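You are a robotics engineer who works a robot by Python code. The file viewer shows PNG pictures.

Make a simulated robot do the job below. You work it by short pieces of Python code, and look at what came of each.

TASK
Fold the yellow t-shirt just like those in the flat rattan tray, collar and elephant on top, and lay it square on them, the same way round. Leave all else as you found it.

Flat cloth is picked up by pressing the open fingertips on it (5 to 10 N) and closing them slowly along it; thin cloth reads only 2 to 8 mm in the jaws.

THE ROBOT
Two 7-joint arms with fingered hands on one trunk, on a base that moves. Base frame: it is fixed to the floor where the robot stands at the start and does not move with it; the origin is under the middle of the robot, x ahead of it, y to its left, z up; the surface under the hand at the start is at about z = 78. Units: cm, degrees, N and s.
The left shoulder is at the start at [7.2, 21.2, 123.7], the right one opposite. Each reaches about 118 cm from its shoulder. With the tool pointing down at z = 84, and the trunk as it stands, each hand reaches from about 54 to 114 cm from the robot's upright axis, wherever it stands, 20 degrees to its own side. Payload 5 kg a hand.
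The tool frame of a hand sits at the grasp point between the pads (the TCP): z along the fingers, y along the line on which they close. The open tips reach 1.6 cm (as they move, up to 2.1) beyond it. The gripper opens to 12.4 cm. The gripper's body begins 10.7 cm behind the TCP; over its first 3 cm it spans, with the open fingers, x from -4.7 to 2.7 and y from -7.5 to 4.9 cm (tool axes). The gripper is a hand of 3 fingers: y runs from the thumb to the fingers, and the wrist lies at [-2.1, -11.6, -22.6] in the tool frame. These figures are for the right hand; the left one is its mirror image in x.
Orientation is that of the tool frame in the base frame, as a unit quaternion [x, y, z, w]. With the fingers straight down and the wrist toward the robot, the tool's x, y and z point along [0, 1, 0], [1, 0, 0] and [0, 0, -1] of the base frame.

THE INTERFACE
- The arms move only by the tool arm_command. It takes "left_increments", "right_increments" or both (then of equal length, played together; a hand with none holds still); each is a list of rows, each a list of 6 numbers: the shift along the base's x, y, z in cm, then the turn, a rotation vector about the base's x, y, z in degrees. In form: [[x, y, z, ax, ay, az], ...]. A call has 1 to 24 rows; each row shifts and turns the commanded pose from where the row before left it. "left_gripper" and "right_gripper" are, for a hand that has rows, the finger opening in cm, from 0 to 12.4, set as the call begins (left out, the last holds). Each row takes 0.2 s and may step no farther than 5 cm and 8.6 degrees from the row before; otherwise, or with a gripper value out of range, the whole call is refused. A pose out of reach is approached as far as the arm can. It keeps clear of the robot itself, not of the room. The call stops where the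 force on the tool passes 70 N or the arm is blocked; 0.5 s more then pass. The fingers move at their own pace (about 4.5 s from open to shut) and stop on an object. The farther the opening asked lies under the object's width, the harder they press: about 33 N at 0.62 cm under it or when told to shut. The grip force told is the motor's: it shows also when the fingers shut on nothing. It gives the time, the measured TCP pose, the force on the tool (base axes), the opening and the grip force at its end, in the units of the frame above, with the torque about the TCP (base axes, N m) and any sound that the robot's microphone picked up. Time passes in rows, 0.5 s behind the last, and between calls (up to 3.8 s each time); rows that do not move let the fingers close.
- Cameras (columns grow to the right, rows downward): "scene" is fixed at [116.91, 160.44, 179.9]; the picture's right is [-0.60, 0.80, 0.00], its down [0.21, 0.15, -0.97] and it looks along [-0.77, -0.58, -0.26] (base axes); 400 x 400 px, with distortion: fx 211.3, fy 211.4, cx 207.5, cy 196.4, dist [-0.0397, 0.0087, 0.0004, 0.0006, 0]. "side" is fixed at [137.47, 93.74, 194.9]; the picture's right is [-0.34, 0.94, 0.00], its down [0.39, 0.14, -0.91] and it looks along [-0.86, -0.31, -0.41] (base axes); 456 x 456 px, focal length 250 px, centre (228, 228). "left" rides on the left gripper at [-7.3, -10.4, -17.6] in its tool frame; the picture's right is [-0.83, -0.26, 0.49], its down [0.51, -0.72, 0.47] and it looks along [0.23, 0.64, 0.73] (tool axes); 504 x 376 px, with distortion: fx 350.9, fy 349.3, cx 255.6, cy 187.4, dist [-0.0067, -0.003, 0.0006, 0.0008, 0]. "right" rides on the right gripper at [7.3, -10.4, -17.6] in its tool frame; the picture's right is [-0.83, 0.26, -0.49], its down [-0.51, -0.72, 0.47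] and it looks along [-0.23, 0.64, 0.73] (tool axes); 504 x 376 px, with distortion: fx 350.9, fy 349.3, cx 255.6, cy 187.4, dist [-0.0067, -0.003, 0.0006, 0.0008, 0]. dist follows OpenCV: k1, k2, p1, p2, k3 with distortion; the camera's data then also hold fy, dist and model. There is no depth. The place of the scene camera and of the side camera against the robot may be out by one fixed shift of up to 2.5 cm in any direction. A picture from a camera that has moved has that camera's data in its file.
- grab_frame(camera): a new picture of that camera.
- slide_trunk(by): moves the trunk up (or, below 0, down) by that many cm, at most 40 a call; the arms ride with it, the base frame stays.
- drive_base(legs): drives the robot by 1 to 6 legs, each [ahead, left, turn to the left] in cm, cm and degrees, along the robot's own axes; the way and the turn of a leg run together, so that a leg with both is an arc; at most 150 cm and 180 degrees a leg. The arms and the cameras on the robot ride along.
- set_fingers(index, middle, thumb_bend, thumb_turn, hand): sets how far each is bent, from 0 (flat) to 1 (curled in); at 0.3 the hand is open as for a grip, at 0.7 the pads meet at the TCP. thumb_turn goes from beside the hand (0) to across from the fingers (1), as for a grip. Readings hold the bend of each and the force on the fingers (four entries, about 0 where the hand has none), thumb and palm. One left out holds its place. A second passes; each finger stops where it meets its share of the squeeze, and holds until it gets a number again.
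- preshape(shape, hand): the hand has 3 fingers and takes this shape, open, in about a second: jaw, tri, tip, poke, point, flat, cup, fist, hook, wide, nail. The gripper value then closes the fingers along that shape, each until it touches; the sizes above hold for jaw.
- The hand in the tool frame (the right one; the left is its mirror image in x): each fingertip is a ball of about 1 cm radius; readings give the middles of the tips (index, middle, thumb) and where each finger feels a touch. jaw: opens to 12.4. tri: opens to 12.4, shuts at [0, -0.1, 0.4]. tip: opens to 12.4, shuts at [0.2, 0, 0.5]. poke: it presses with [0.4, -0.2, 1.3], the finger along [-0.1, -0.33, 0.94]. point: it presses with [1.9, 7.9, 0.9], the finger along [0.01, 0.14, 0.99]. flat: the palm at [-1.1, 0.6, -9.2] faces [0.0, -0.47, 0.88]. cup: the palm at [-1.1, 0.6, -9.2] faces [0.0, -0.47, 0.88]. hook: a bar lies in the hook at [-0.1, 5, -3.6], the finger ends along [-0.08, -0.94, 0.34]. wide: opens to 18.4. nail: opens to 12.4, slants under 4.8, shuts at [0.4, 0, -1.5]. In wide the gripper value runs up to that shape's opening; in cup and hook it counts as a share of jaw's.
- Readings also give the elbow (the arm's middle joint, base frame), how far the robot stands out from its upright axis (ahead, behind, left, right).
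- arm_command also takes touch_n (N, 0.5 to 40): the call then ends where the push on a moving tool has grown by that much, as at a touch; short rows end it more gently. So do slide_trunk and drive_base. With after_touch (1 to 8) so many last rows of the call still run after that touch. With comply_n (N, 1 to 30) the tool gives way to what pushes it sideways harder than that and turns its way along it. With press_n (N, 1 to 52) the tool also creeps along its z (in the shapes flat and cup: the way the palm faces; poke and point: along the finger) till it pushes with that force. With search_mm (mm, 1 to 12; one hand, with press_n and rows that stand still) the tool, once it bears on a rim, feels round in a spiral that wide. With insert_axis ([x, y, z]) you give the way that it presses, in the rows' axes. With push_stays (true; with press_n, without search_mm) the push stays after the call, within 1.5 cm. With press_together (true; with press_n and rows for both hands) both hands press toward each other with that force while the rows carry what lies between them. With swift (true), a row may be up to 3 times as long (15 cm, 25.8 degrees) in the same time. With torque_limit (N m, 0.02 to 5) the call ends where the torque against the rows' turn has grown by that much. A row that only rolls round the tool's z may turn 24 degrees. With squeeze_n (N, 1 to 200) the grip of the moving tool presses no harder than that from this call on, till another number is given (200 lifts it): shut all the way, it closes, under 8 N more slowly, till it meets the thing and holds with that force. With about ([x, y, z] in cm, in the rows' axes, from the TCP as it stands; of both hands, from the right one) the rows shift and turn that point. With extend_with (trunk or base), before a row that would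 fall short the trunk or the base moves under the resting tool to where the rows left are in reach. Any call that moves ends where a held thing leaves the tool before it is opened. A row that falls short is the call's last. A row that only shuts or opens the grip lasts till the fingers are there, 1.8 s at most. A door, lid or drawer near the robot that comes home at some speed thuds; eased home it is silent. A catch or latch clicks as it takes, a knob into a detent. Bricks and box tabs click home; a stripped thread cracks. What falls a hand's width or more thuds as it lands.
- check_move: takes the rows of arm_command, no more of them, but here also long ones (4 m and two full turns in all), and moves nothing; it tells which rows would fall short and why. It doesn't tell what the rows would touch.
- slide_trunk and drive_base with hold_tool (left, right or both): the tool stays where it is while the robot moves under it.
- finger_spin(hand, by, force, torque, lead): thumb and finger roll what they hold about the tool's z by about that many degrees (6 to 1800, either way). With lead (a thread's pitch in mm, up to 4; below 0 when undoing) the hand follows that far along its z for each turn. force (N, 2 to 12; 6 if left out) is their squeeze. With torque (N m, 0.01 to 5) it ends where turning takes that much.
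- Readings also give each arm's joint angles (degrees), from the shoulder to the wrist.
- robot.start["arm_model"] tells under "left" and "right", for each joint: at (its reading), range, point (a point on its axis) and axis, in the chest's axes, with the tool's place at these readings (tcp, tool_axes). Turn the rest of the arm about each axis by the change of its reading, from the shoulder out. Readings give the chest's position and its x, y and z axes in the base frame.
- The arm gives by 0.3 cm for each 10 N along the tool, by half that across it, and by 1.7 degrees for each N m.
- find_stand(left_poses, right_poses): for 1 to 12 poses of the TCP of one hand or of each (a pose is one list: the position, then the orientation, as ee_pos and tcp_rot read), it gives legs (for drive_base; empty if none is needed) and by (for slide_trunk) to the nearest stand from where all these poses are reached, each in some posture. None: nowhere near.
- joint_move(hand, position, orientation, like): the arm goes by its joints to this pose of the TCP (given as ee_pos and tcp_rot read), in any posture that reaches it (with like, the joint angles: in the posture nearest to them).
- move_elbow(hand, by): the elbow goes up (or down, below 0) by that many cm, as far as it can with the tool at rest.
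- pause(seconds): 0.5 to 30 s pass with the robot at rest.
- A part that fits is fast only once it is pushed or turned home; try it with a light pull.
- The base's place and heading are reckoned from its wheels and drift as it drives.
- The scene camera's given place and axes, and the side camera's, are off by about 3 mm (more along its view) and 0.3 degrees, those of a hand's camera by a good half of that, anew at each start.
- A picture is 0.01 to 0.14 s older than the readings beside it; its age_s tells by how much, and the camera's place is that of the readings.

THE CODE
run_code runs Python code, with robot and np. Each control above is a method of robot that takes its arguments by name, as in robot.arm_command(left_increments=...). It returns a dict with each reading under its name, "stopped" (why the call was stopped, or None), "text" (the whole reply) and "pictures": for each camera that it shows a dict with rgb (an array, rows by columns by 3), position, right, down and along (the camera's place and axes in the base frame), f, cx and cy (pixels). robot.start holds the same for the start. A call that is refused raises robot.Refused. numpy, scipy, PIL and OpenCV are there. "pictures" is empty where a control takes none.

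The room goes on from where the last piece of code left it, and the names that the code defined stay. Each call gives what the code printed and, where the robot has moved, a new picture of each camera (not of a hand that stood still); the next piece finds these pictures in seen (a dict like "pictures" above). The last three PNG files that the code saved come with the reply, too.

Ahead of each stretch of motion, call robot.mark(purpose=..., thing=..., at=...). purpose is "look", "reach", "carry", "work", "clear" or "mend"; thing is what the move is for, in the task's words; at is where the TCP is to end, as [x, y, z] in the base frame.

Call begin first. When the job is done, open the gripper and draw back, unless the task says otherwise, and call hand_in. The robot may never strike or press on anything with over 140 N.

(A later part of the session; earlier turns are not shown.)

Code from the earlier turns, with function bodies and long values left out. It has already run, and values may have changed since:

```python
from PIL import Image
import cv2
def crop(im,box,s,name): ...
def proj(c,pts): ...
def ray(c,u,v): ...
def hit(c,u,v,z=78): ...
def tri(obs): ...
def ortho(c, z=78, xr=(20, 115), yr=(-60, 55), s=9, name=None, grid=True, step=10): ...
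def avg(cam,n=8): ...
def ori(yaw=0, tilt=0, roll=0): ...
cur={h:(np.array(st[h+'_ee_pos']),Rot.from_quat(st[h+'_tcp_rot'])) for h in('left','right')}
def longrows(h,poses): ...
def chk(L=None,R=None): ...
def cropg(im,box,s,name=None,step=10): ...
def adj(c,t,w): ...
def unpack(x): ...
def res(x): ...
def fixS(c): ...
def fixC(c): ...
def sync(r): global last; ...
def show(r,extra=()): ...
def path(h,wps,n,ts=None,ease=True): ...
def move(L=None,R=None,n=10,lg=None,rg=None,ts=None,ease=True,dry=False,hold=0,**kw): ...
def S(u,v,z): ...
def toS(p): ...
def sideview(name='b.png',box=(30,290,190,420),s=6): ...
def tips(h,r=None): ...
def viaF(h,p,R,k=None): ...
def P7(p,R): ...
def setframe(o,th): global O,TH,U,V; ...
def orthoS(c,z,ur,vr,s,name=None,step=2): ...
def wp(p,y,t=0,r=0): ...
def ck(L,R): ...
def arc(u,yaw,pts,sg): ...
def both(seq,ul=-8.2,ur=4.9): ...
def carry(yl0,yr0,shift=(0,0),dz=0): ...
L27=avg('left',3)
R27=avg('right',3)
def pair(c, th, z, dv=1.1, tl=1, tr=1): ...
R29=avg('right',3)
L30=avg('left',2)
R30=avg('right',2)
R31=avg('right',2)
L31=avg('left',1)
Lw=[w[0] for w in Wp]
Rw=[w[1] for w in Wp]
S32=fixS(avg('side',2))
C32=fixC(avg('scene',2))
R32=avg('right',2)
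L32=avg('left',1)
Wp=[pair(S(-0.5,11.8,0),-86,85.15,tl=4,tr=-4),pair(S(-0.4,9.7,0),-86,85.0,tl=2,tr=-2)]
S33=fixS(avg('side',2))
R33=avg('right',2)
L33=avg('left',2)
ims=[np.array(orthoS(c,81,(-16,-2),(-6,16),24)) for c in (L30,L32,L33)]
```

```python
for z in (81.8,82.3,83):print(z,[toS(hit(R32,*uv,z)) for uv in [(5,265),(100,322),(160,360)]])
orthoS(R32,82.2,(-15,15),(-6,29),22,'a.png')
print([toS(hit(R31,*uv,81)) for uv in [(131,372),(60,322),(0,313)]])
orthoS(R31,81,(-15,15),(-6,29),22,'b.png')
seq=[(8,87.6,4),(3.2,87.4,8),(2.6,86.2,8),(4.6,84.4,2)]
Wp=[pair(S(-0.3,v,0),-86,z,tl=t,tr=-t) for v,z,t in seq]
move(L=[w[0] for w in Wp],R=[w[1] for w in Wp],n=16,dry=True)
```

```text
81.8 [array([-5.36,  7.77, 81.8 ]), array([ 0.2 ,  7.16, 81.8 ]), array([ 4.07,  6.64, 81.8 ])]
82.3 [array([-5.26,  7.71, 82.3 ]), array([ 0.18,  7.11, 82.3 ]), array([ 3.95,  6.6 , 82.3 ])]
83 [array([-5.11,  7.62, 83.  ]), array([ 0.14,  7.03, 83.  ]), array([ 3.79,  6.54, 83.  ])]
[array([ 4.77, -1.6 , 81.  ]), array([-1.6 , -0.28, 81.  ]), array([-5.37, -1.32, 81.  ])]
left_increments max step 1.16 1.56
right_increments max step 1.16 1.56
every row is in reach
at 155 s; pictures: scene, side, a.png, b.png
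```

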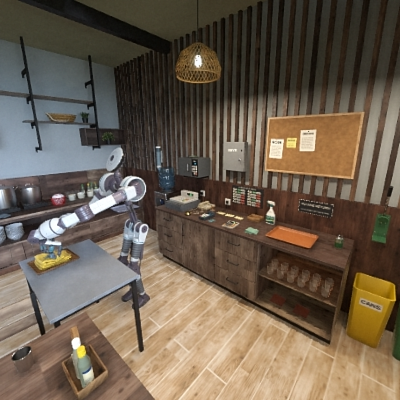

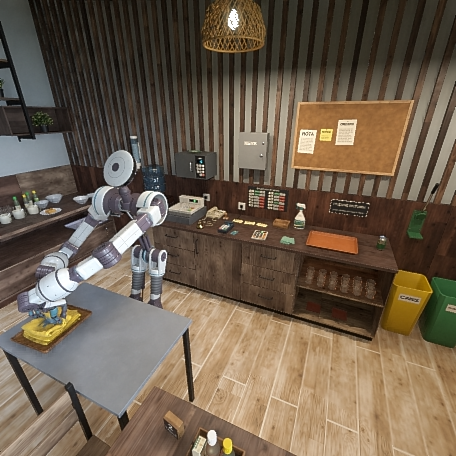

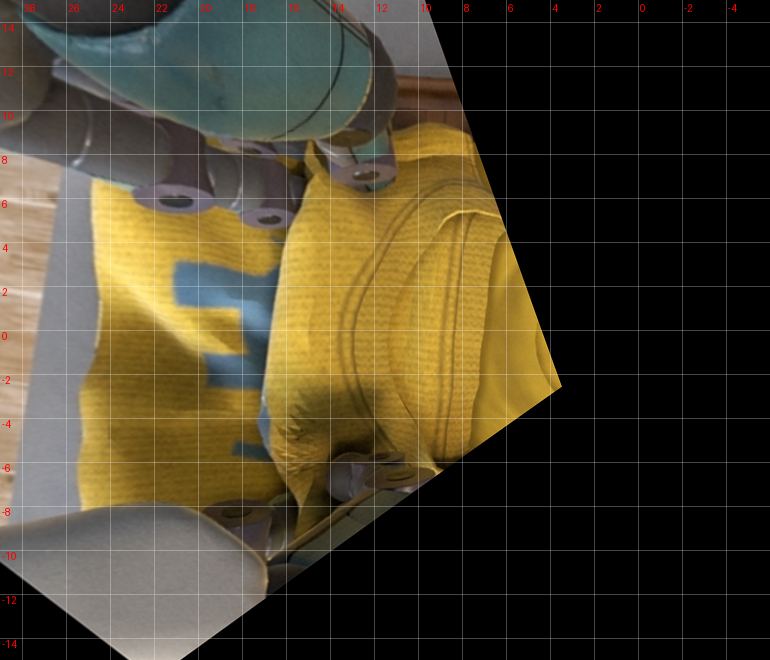

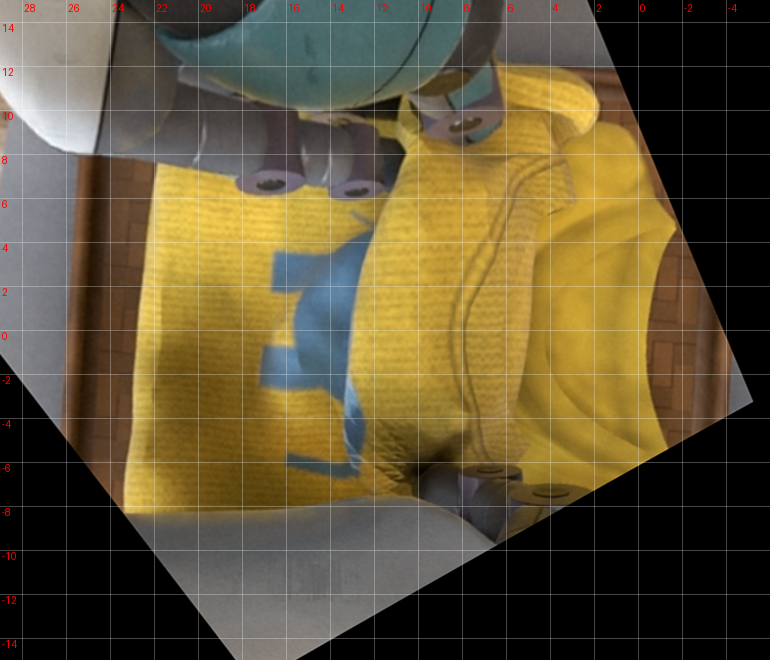

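```python
robot.mark(purpose='carry',thing='folded yellow t-shirt: collar onto the collar of the stack',at=list(S(6.6,6,84.3)))
seq=[(8.6,87.6,4),(3.6,87.4,9),(2.9,86.1,9),(5.2,84.45,3)]
Wp=[pair(S(-0.45,v,0),-86,z,dv=1.6,tl=t,tr=-t) for v,z,t in seq]
r=move(L=[w[0] for w in Wp],R=[w[1] for w in Wp],n=16)
S34=fixS(avg('side',2));C34=fixC(avg('scene',2));cropg(S34['rgb'],(0,280,110,360),9,'b.png');R34=avg('right',2);L34=avg('left',2)
a=orthoS(R34,82,(-15,15),(-6,29),20);b=orthoS(L34,82,(-15,15),(-6,29),20);Image.fromarray(np.hstack([a,b])).save('a.png')
for h in('left','right'):print(h,toS(cur[h][0]),[toS(p) for p in tips(h)])
```

```text
t 158.5 stopped None
left [59.86, -37.26, 84.66] yaw,tilt,roll [-175.9    3.1   -0.3] F [-1.2, -0.8, 2.1] gap 0.0 grip 19.9 ff [0.0, 0.0, 0.0, 0.0, 0.0, 0.0]
right [62.45, -51.22, 84.33] yaw,tilt,roll [ 4.1 -3.6  0.1] F [-1.1, 0.3, 1.8] gap 0.0 grip 20.6 ff [0.0, 0.1, 0.0, 0.1, 0.0, 0.0]
left [-7.54  4.34 84.66] [array([-7.98,  3.89, 84.21]), array([-6.01,  3.99, 84.31]), array([-7.75,  6.41, 84.19])]
right [ 6.58  5.87 84.33] [array([ 5.42,  6.38, 83.74]), array([ 8.23,  6.61, 83.76]), array([ 6.86,  4.07, 84.18])]
at 159 s; pictures: scene, right, left, side, b.png, a.png
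```

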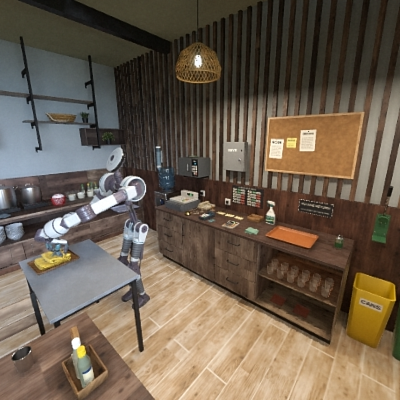

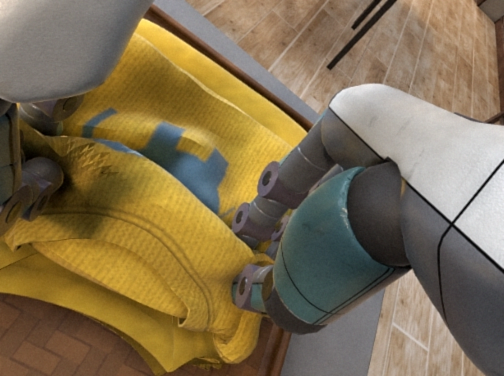

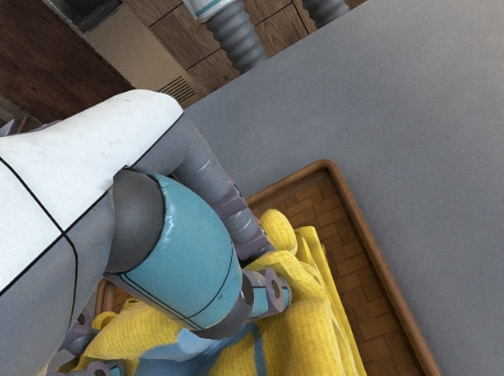

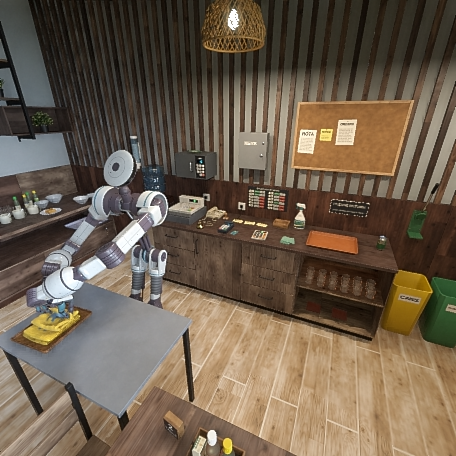

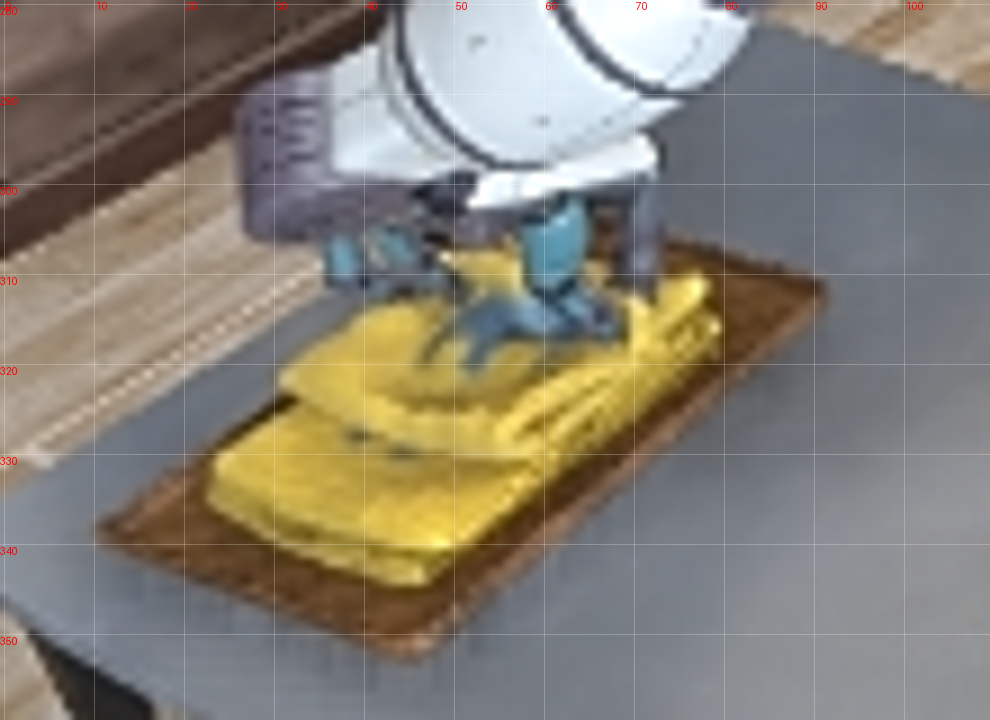

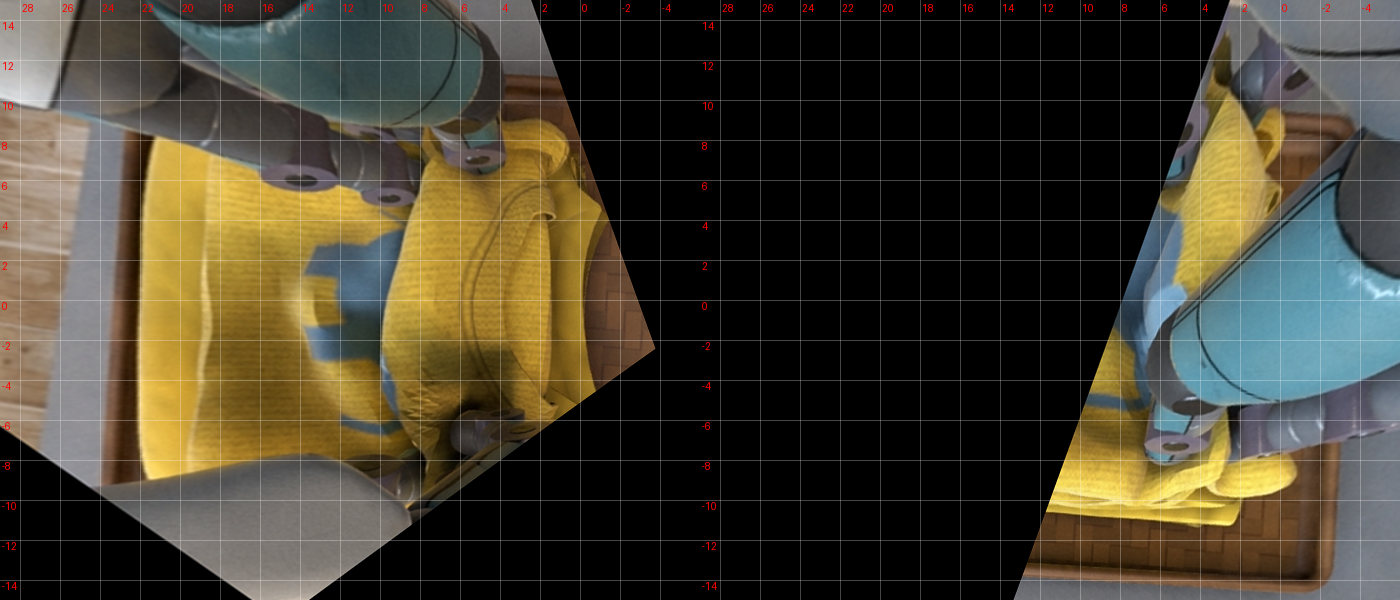

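```python
cropg(R34['rgb'],(0,150,290,376),4,'a.png',step=20);cropg(L34['rgb'],(40,180,380,376),3,'b.png',step=20);cropg(C34['rgb'],(20,230,90,280),14,'c.png')
```

```text
at 159 s; pictures: a.png, b.png, c.png
```

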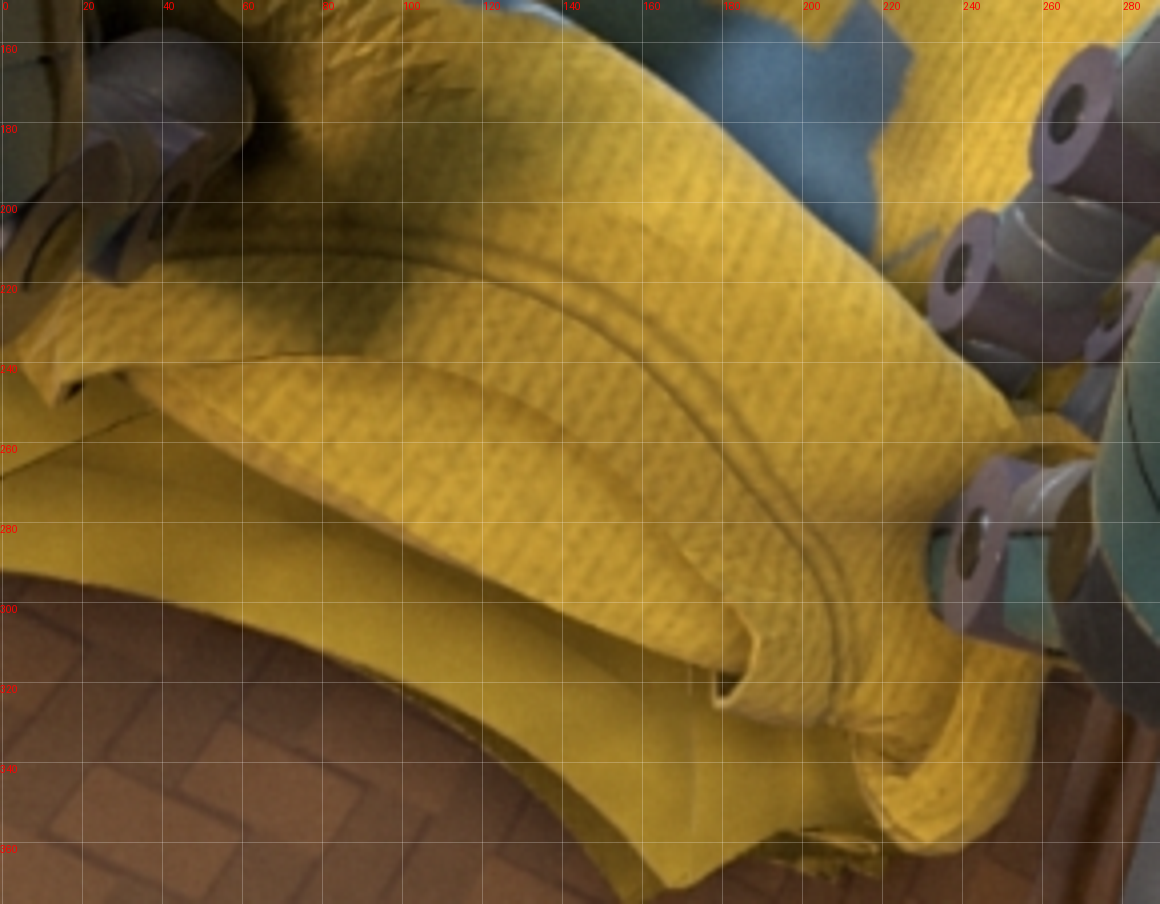

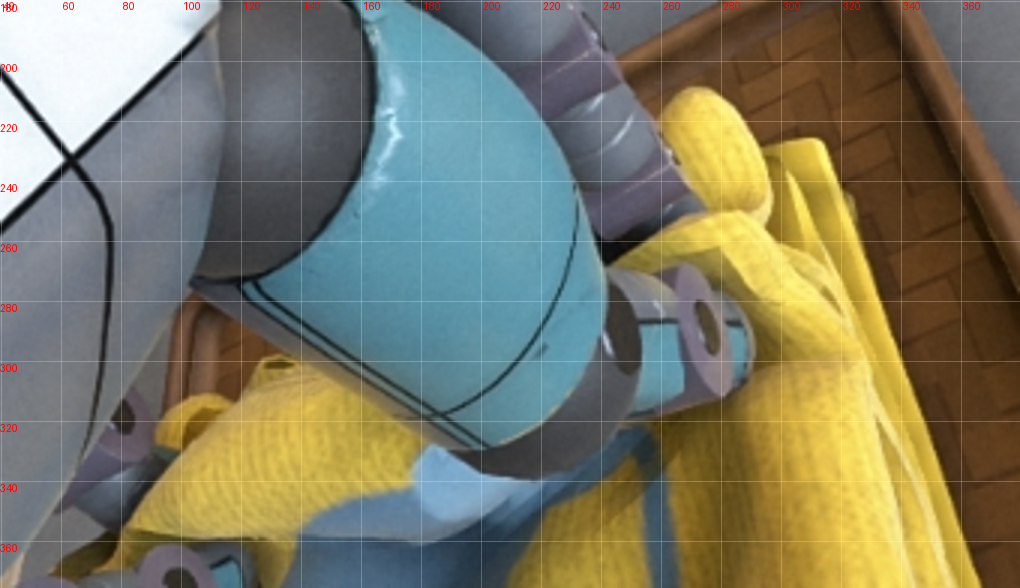

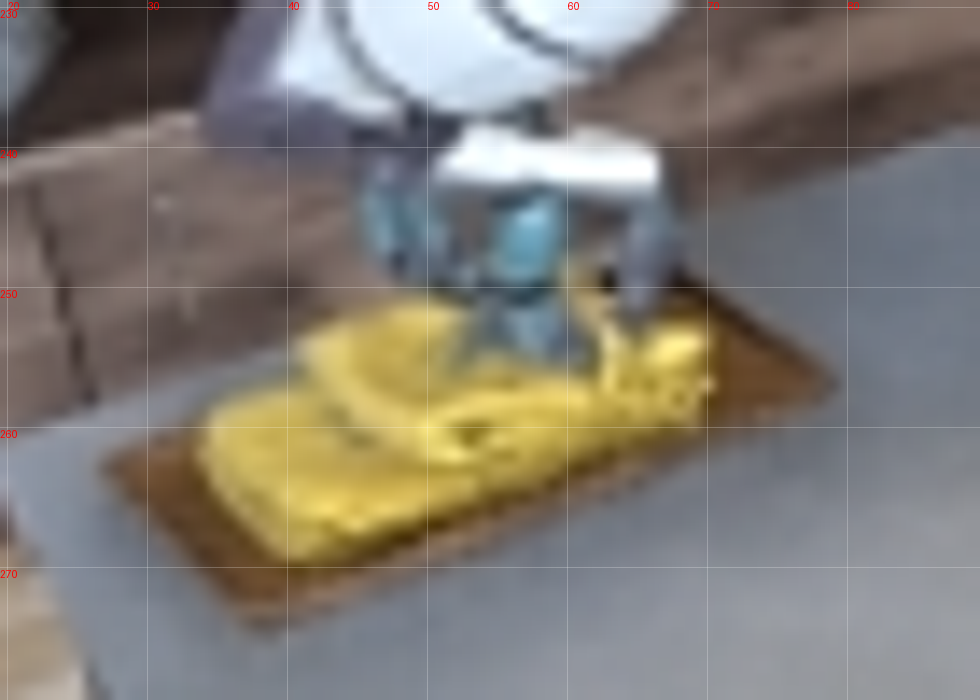

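```python
robot.mark(purpose='mend',thing='folded yellow t-shirt: comb out the tucked collar band',at=list(S(6.6,6,84.3)))
seq=[(4.4,86.8,6),(0.8,86.5,10),(0.3,84.9,10)]
Wp=[pair(S(-0.45,v,0),-86,z,dv=1.6,tl=t,tr=-t) for v,z,t in seq]
move(L=[w[0] for w in Wp],R=[w[1] for w in Wp],n=10,dry=True)
r=move(L=[w[0] for w in Wp],R=[w[1] for w in Wp],n=10)
R35=avg('right',1);cropg(R35['rgb'],(0,150,290,376),3,'a.png',step=40)
seq=[(2.8,84.45,6),(5.3,84.35,2)]
Wp=[pair(S(-0.45,v,0),-86,z,dv=1.6,tl=t,tr=-t) for v,z,t in seq]
r=move(L=[w[0] for w in Wp],R=[w[1] for w in Wp],n=9)
S36=fixS(avg('side',2));cropg(S36['rgb'],(0,280,110,360),9,'b.png');R36=avg('right',2);L36=avg('left',2)
a=orthoS(R36,82,(-15,15),(-6,29),20);b=orthoS(L36,82,(-15,15),(-6,29),20);Image.fromarray(np.hstack([a,b])).save('c.png')
```

```text
left_increments max step 1.24 1.1
right_increments max step 1.25 1.1
every row is in reach
t 162.0 stopped None
left [55.2, -37.65, 85.01] yaw,tilt,roll [-176.1    9.8    0.1] F [0.3, -0.2, 1.3] gap 0.0 grip 20.0 ff [0.0, 0.0, 0.0, 0.1, 0.1, 0.0]
right [57.7, -51.56, 84.69] yaw,tilt,roll [ 4.  -9.6 -0.2] F [0.4, -0.2, 0.3] gap 0.0 grip 19.8 ff [0.0, 0.0, 0.0, 0.0, 0.0, 0.0]
t 164.5 stopped None
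left [59.93, -37.23, 84.49] yaw,tilt,roll [-176.     2.4   -0. ] F [-0.9, -1.0, 2.3] gap 0.0 grip 20.0 ff [0.1, 0.0, 0.0, 0.1, 0.1, 0.0]
right [62.56, -51.24, 84.23] yaw,tilt,roll [ 4.  -2.4  0.1] F [-0.7, 0.4, 2.2] gap 0.0 grip 19.8 ff [0.0, 0.0, 0.0, 0.0, 0.0, 0.1]
at 165 s; pictures: scene, side, a.png, b.png, c.png
```

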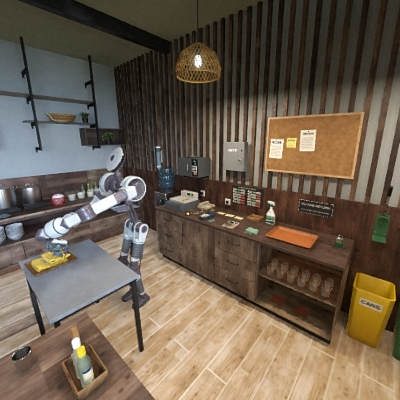

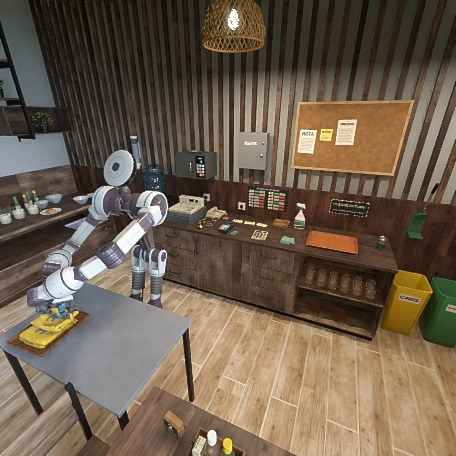

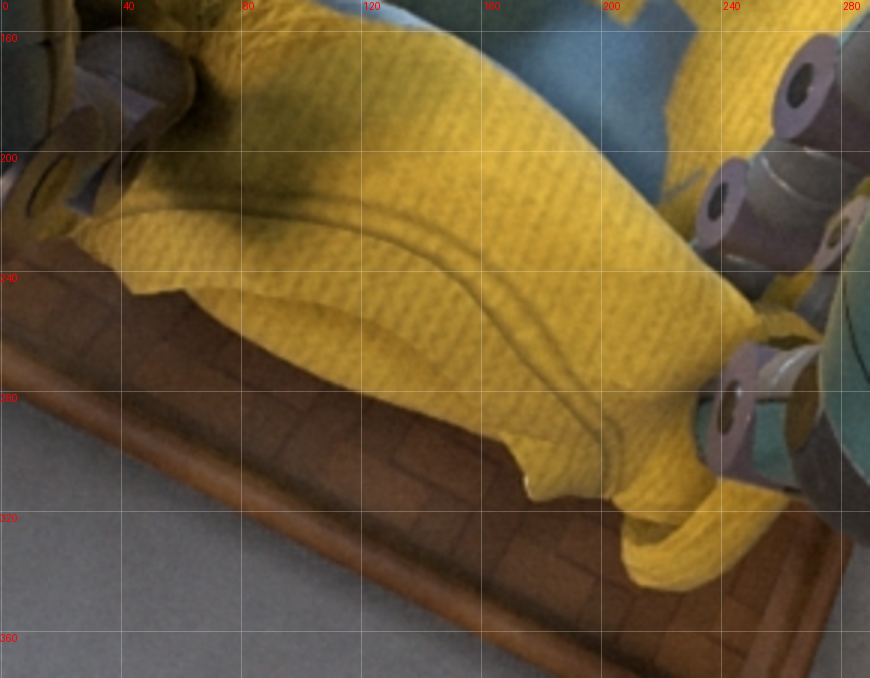

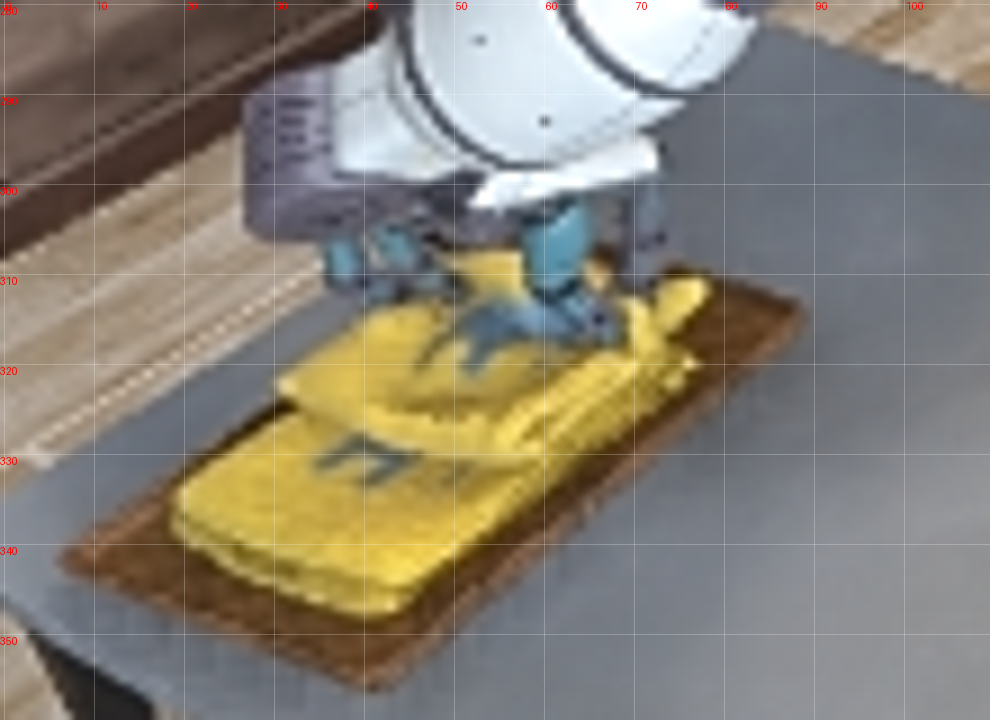

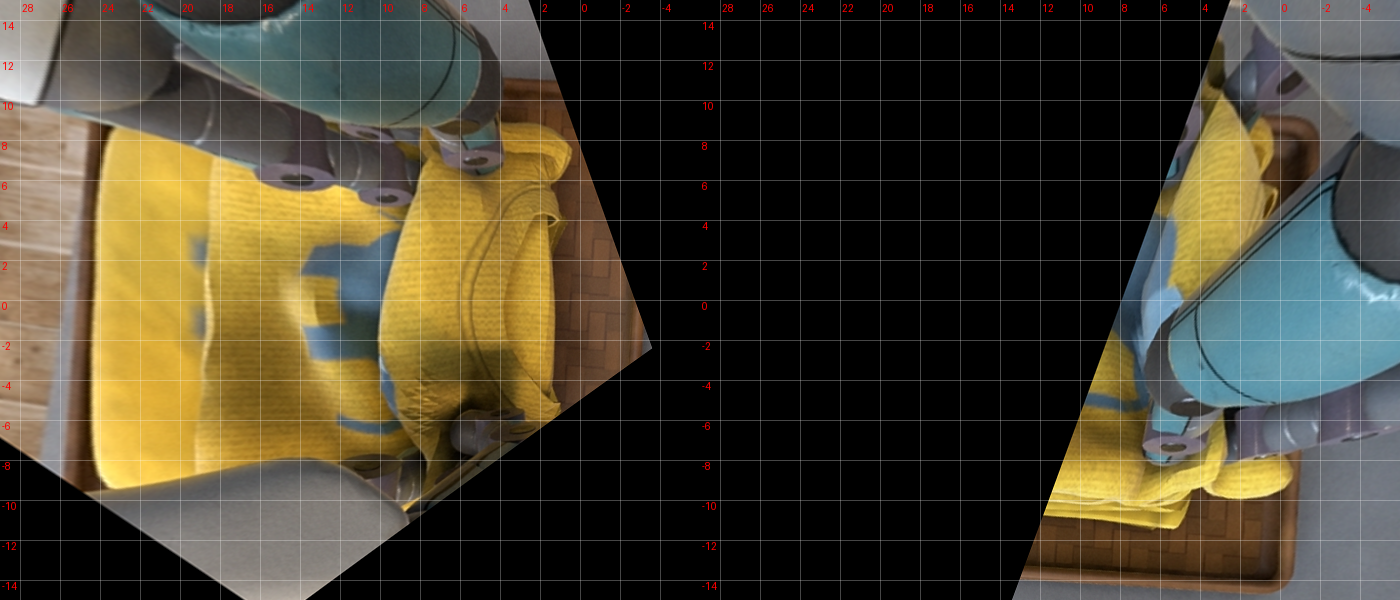

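```python
robot.mark(purpose='clear',thing='folded yellow t-shirt: let go of the collar end',at=list(S(6.6,7,90)))
seq=[(5.5,84.7,0),(5.7,85.8,0),(6.5,90.5,0)]
Wp=[pair(S(-0.45,v,0),-86,z,dv=1.3,tl=t,tr=-t) for v,z,t in seq]
r=move(L=[w[0] for w in Wp],R=[w[1] for w in Wp],n=12,ts=[.35,.65,1],ease=False,lg=5,rg=5)
S37=fixS(avg('side',3));C37=fixC(avg('scene',3));cropg(S37['rgb'],(0,280,110,360),9,'b.png');R37=avg('right',2);L37=avg('left',2)
a=orthoS(R37,83,(-15,15),(-6,29),20);b=orthoS(L37,83,(-15,15),(-6,29),20);Image.fromarray(np.hstack([a,b])).save('a.png');cropg(C37['rgb'],(15,230,90,280),13,'c.png')
```

```text
t 168.3 stopped None
left [61.52, -37.23, 90.58] yaw,tilt,roll [-176.1   -0.4   -0.2] F [0.1, -0.1, -0.1] gap 4.98 grip 0.1 ff [0.0, 0.0, 0.0, 0.0, 0.0, 0.0]
right [63.78, -51.15, 90.23] yaw,tilt,roll [4.  0.4 0.1] F [-0.5, -0.4, -0.5] gap 4.93 grip 0.2 ff [0.0, 0.0, 0.0, 0.1, 0.0, 0.0]
at 168 s; pictures: scene, right, left, side, b.png, a.png, c.png
```

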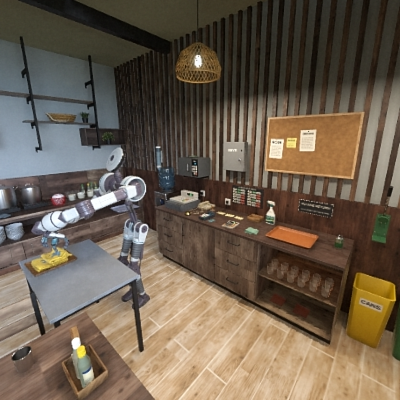

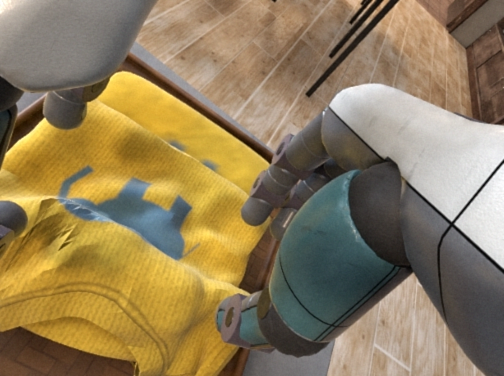

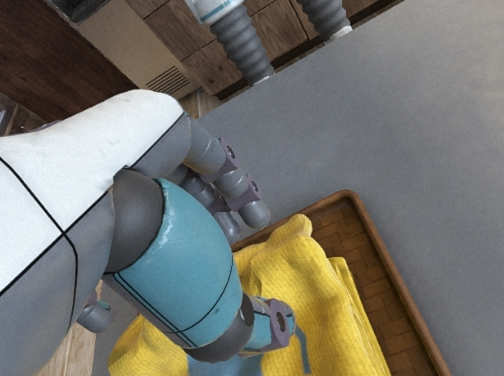

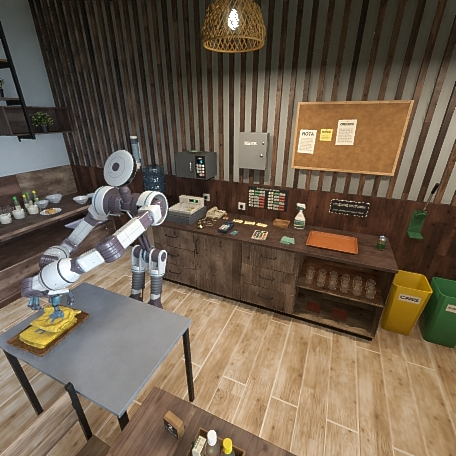

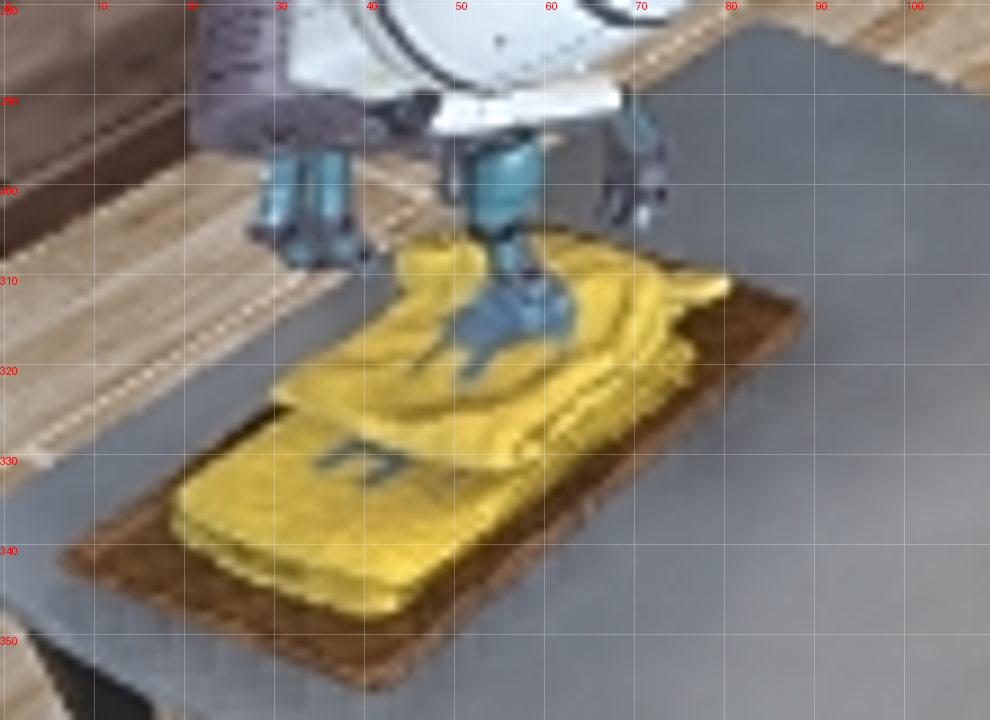

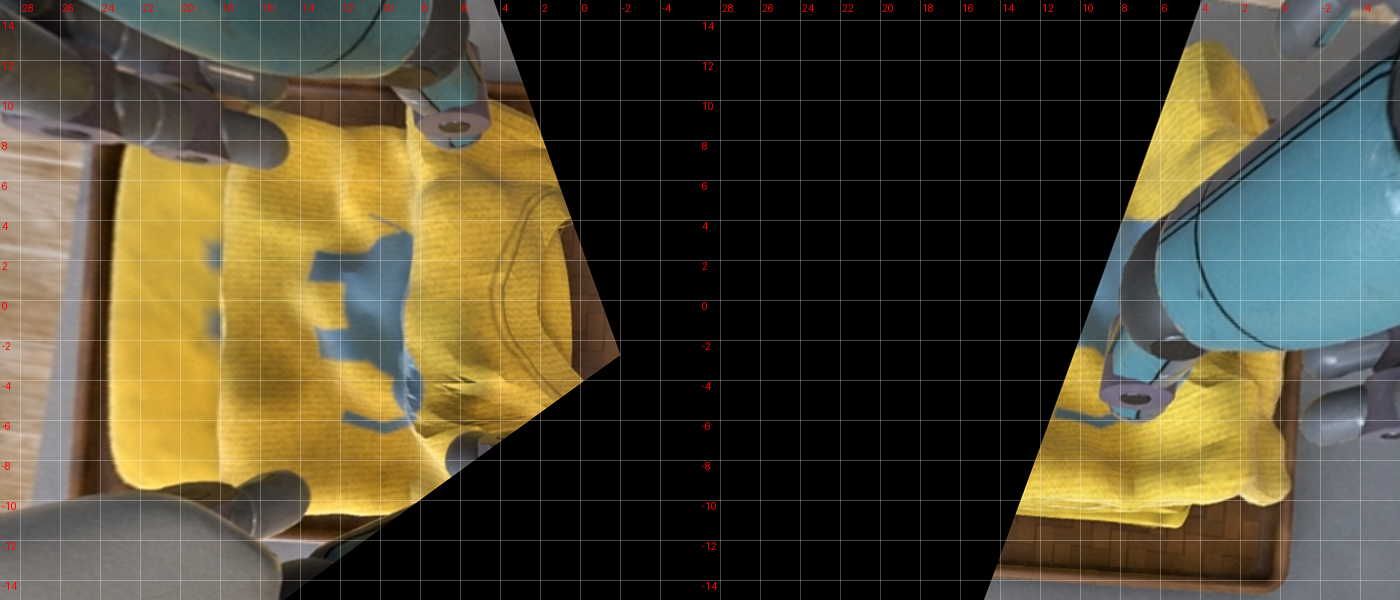

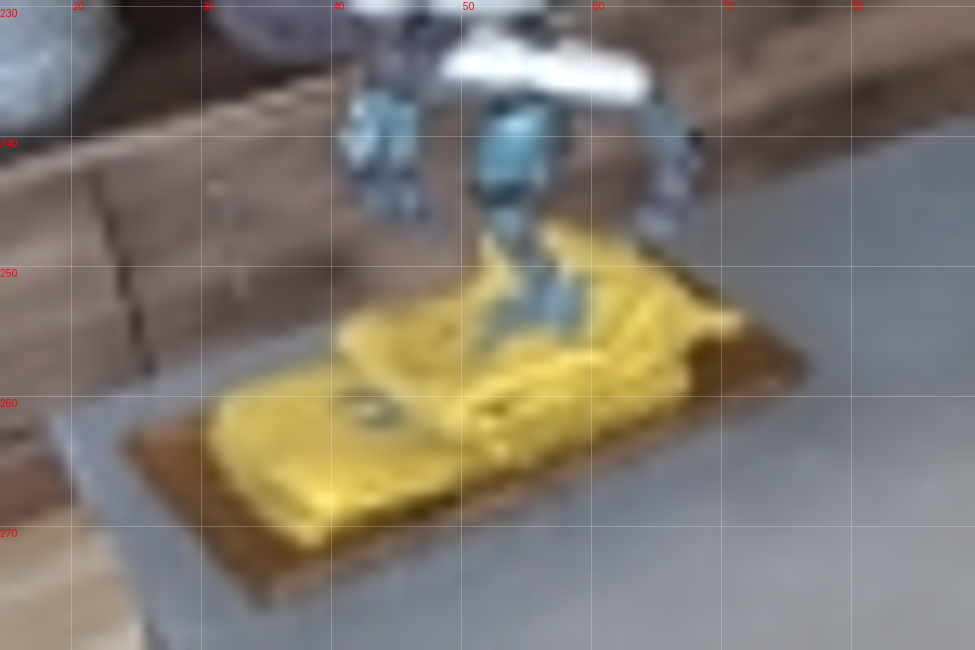

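```python
CAMT={'left':dict(p=np.array([-7.3,-10.4,-17.6]),r=np.array([-.83,-.26,.49]),d=np.array([.51,-.72,.47]),a=np.array([.23,.64,.73]))}
poly=np.array([(0,133),(135,90),(178,95),(215,140),(272,225),(255,240),(240,250),(245,285),(290,290),(290,330),(205,355),(105,275),(45,376),(0,376)],np.float32)
def vis(p,R,pts):
    t=CAMT['left'];c=dict(L37);c.update(position=p+R.apply(t['p']),right=R.apply(t['r']),down=R.apply(t['d']),along=R.apply(t['a']))
    uv=proj(c,pts);return np.array([np.isfinite(q).all() and 3<q[0]<500 and 3<q[1]<372 and cv2.pointPolygonTest(poly,(float(q[0]),float(q[1])),False)<0 for q in uv])
grid=np.array([S(u,v,83) for u in np.linspace(-11,10,6) for v in np.linspace(-2,27,8)])
out=[]
for x in (58,64,70,76):
  for y in (-30,-24,-18,-12):
    for z in (92,97,102):
      for yaw in (-150,-130,-110,-90,-70,-50):
        out.append((vis(np.array([x,y,z]),ori(yaw),grid).mean(),x,y,z,yaw))
out.sort(reverse=True);print(out[:25])
```

```text
[(np.float64(1.0), 70, -12, 102, -70), (np.float64(1.0), 64, -18, 102, -50), (np.float64(1.0), 58, -12, 102, -50), (np.float64(0.9791666666666666), 64, -12, 102, -50), (np.float64(0.9583333333333334), 70, -18, 102, -70), (np.float64(0.9583333333333334), 64, -18, 97, -50), (np.float64(0.9375), 76, -12, 102, -90), (np.float64(0.9375), 70, -12, 97, -70), (np.float64(0.9375), 70, -18, 97, -70), (np.float64(0.9375), 70, -24, 102, -70), (np.float64(0.9375), 64, -24, 102, -50), (np.float64(0.9375), 64, -24, 97, -50), (np.float64(0.9375), 58, -18, 102, -50), (np.float64(0.9375), 58, -18, 97, -50), (np.float64(0.9166666666666666), 76, -24, 102, -90), (np.float64(0.9166666666666666), 64, -12, 102, -70), (np.float64(0.9166666666666666), 64, -30, 102, -50), (np.float64(0.9166666666666666), 58, -12, 97, -50), (np.float64(0.8958333333333334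), 76, -18, 102, -70), (np.float64(0.8958333333333334), 76, -18, 102, -90), (np.float64(0.8958333333333334), 64, -12, 97, -70), (np.float64(0.8958333333333334), 64, -24, 92, -50), (np.float64(0.875), 76, -12, 102, -70), (np.float64(0.875), 76, -12, 97, -90), (np.float64(0.875), 76, -18, 97, -90)]
at 168 s; pictures: none, as the robot has not moved
```

```python
robot.mark(purpose='reach',thing='folded yellow t-shirt (fold end)',at=list(S(-0.5,16.5,84.5)))
Lw=[wp((62,-31,95),-135),wp((64,-20,98),-52)]
Rw=[wp(S(5.5,10,91),4,-2),wp(S(-0.5,16.4,89),4.3,-8)]
move(L=Lw,R=Rw,n=20,ts=[.36,1],dry=True)
r=move(L=Lw,R=Rw,n=20,ts=[.36,1],rg=3.6);show(r,('elbow','fingertips'))
S38=fixS(avg('side',3));C38=fixC(avg('scene',3));cropg(S38['rgb'],(0,280,110,360),9,'b.png');R38=avg('right',3);L38=avg('left',3)
a=orthoS(R38,83.5,(-15,15),(-6,29),20);b=orthoS(L38,83.5,(-15,15),(-6,29),20);Image.fromarray(np.hstack([a,b])).save('a.png');cropg(L38['rgb'],(220,0,504,260),4,'c.png',step=20)
```

```text
left_increments max step 1.21 8.41
right_increments max step 0.88 0.61
every row is in reach
t 172.9 stopped None
left [63.97, -19.98, 98.01] yaw,tilt,roll [-51.8   0.3   0.1] F [-0.2, 0.3, 0.0] gap 4.98 grip 0.1 ff [0.1, 0.0, 0.1, 0.1, 0.0, 0.0]
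right [72.39, -43.48, 89.0] yaw,tilt,roll [ 4.4 -8.1 -0.2] F [-0.2, -0.4, -0.5] gap 3.68 grip 0.1 ff [0.0, 0.0, 0.1, 0.1, 0.0, 0.0]
t 172.9 stopped None
left [63.97, -19.98, 98.01] yaw,tilt,roll [-51.8   0.3   0.1] F [-0.2, 0.3, 0.0] gap 4.98 grip 0.1 ff [0.1, 0.0, 0.1, 0.1, 0.0, 0.0] ('elbow', [37.71, 23.21, 142.1]) ('fingertips', [[-0.83, 3.37, 0.53], [1.62, 3.4, 0.38], [0.02, -3.63, 0.35]])
right [72.39, -43.48, 89.0] yaw,tilt,roll [ 4.4 -8.1 -0.2] F [-0.2, -0.4, -0.5] gap 3.68 grip 0.1 ff [0.0, 0.0, 0.1, 0.1, 0.0, 0.0] ('elbow', [29.63, -71.21, 101.7]) ('fingertips', [[0.92, 2.79, 0.53], [-1.48, 2.75, 0.59], [-0.02, -2.95, 0.3]])
at 173 s; pictures: scene, right, left, side, b.png, a.png, c.png
```

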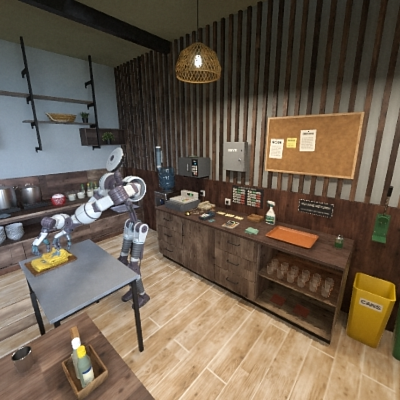

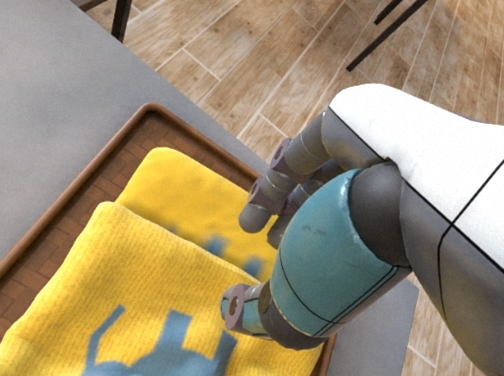

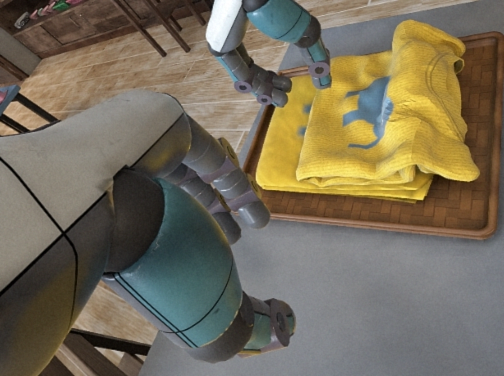

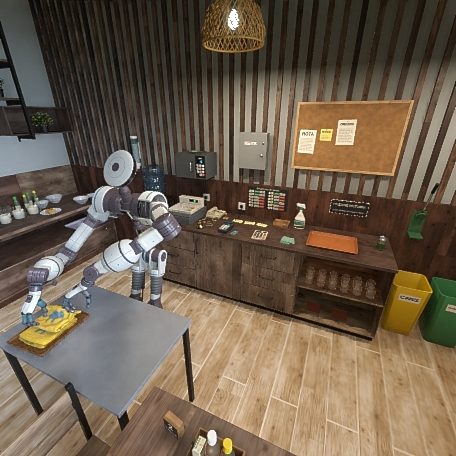

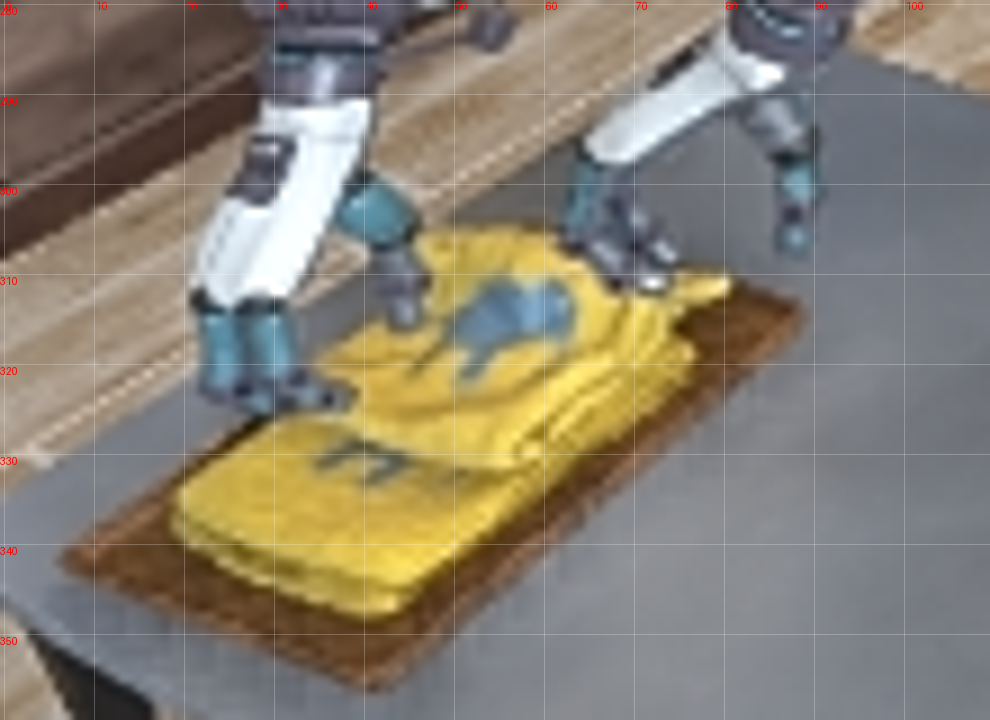

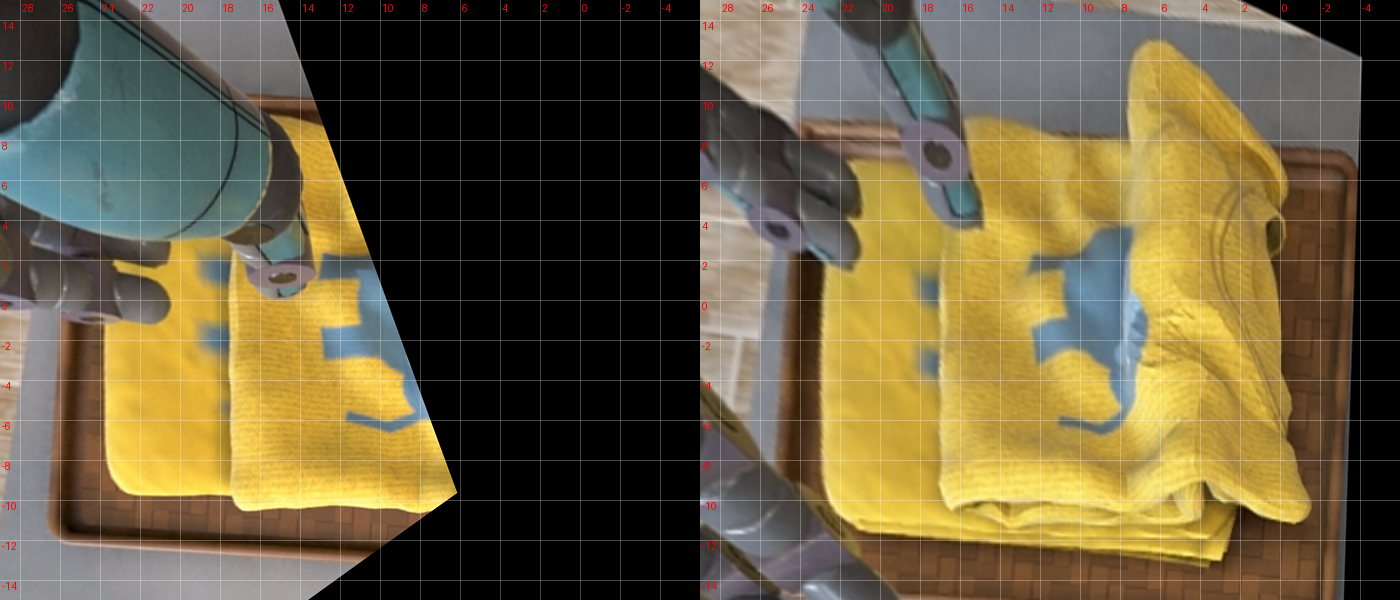

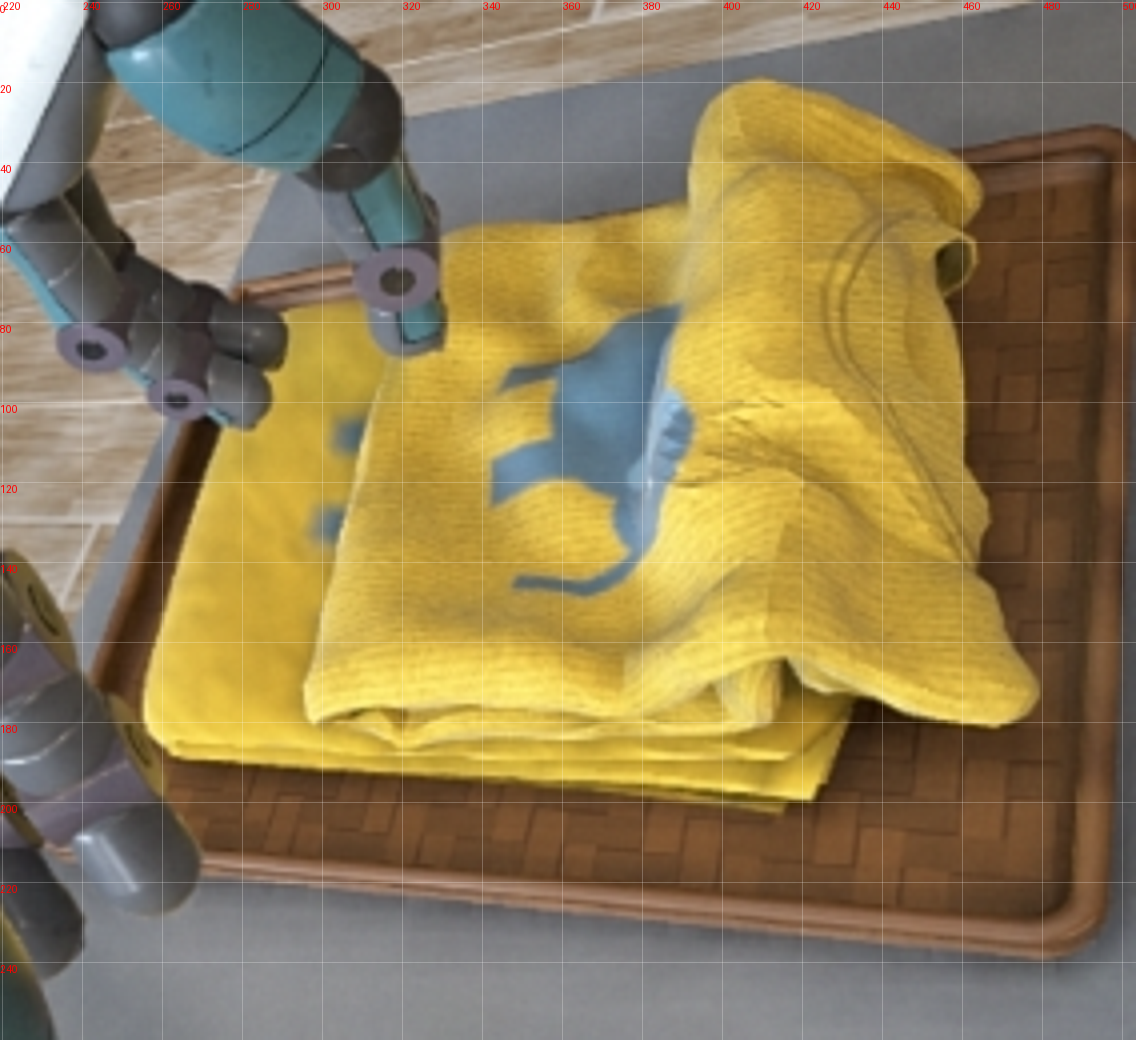

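```python
r=move(R=[wp(S(-0.3,16.6,85.2),4.3,-8)],n=5)
r=robot.arm_command(right_increments=[[0,0,-0.25,0,0,0]]*6,touch_n=2.5);sync(r);show(r)
print([toS(p) for p in tips('right')])
L39=avg('left',2);cropg(L39['rgb'],(220,0,504,260),4,'c.png',step=20)
```

```text
t 174.4 stopped None
left [63.99, -19.94, 98.02] yaw,tilt,roll [-51.9   0.3   0. ] F [0.0, 0.3, 0.0] gap 4.98 grip 0.1 ff [0.1, 0.0, 0.0, 0.0, 0.1, 0.0]
right [72.63, -43.49, 85.24] yaw,tilt,roll [ 4.4 -7.7  0.1] F [0.1, 0.1, -0.3] gap 3.68 grip 0.1 ff [0.1, 0.1, 0.0, 0.0, 0.0, 0.0]
t 176.2 stopped None
left [63.99, -19.93, 98.04] yaw,tilt,roll [-51.9   0.3   0. ] F [-0.1, -0.5, -0.1] gap 4.98 grip 0.1 ff [0.0, 0.1, 0.1, 0.1, 0.0, 0.0]
right [72.63, -43.49, 83.71] yaw,tilt,roll [ 4.4 -7.8 -0. ] F [0.3, 0.8, -1.2] gap 3.68 grip 0.1 ff [0.1, 0.1, 0.0, 0.0, 0.1, 0.0]
[array([-1.29, 19.3 , 82.81]), array([ 1.11, 19.25, 82.75]), array([-0.34, 13.64, 83.81])]
at 176 s; pictures: scene, right, side, c.png
```

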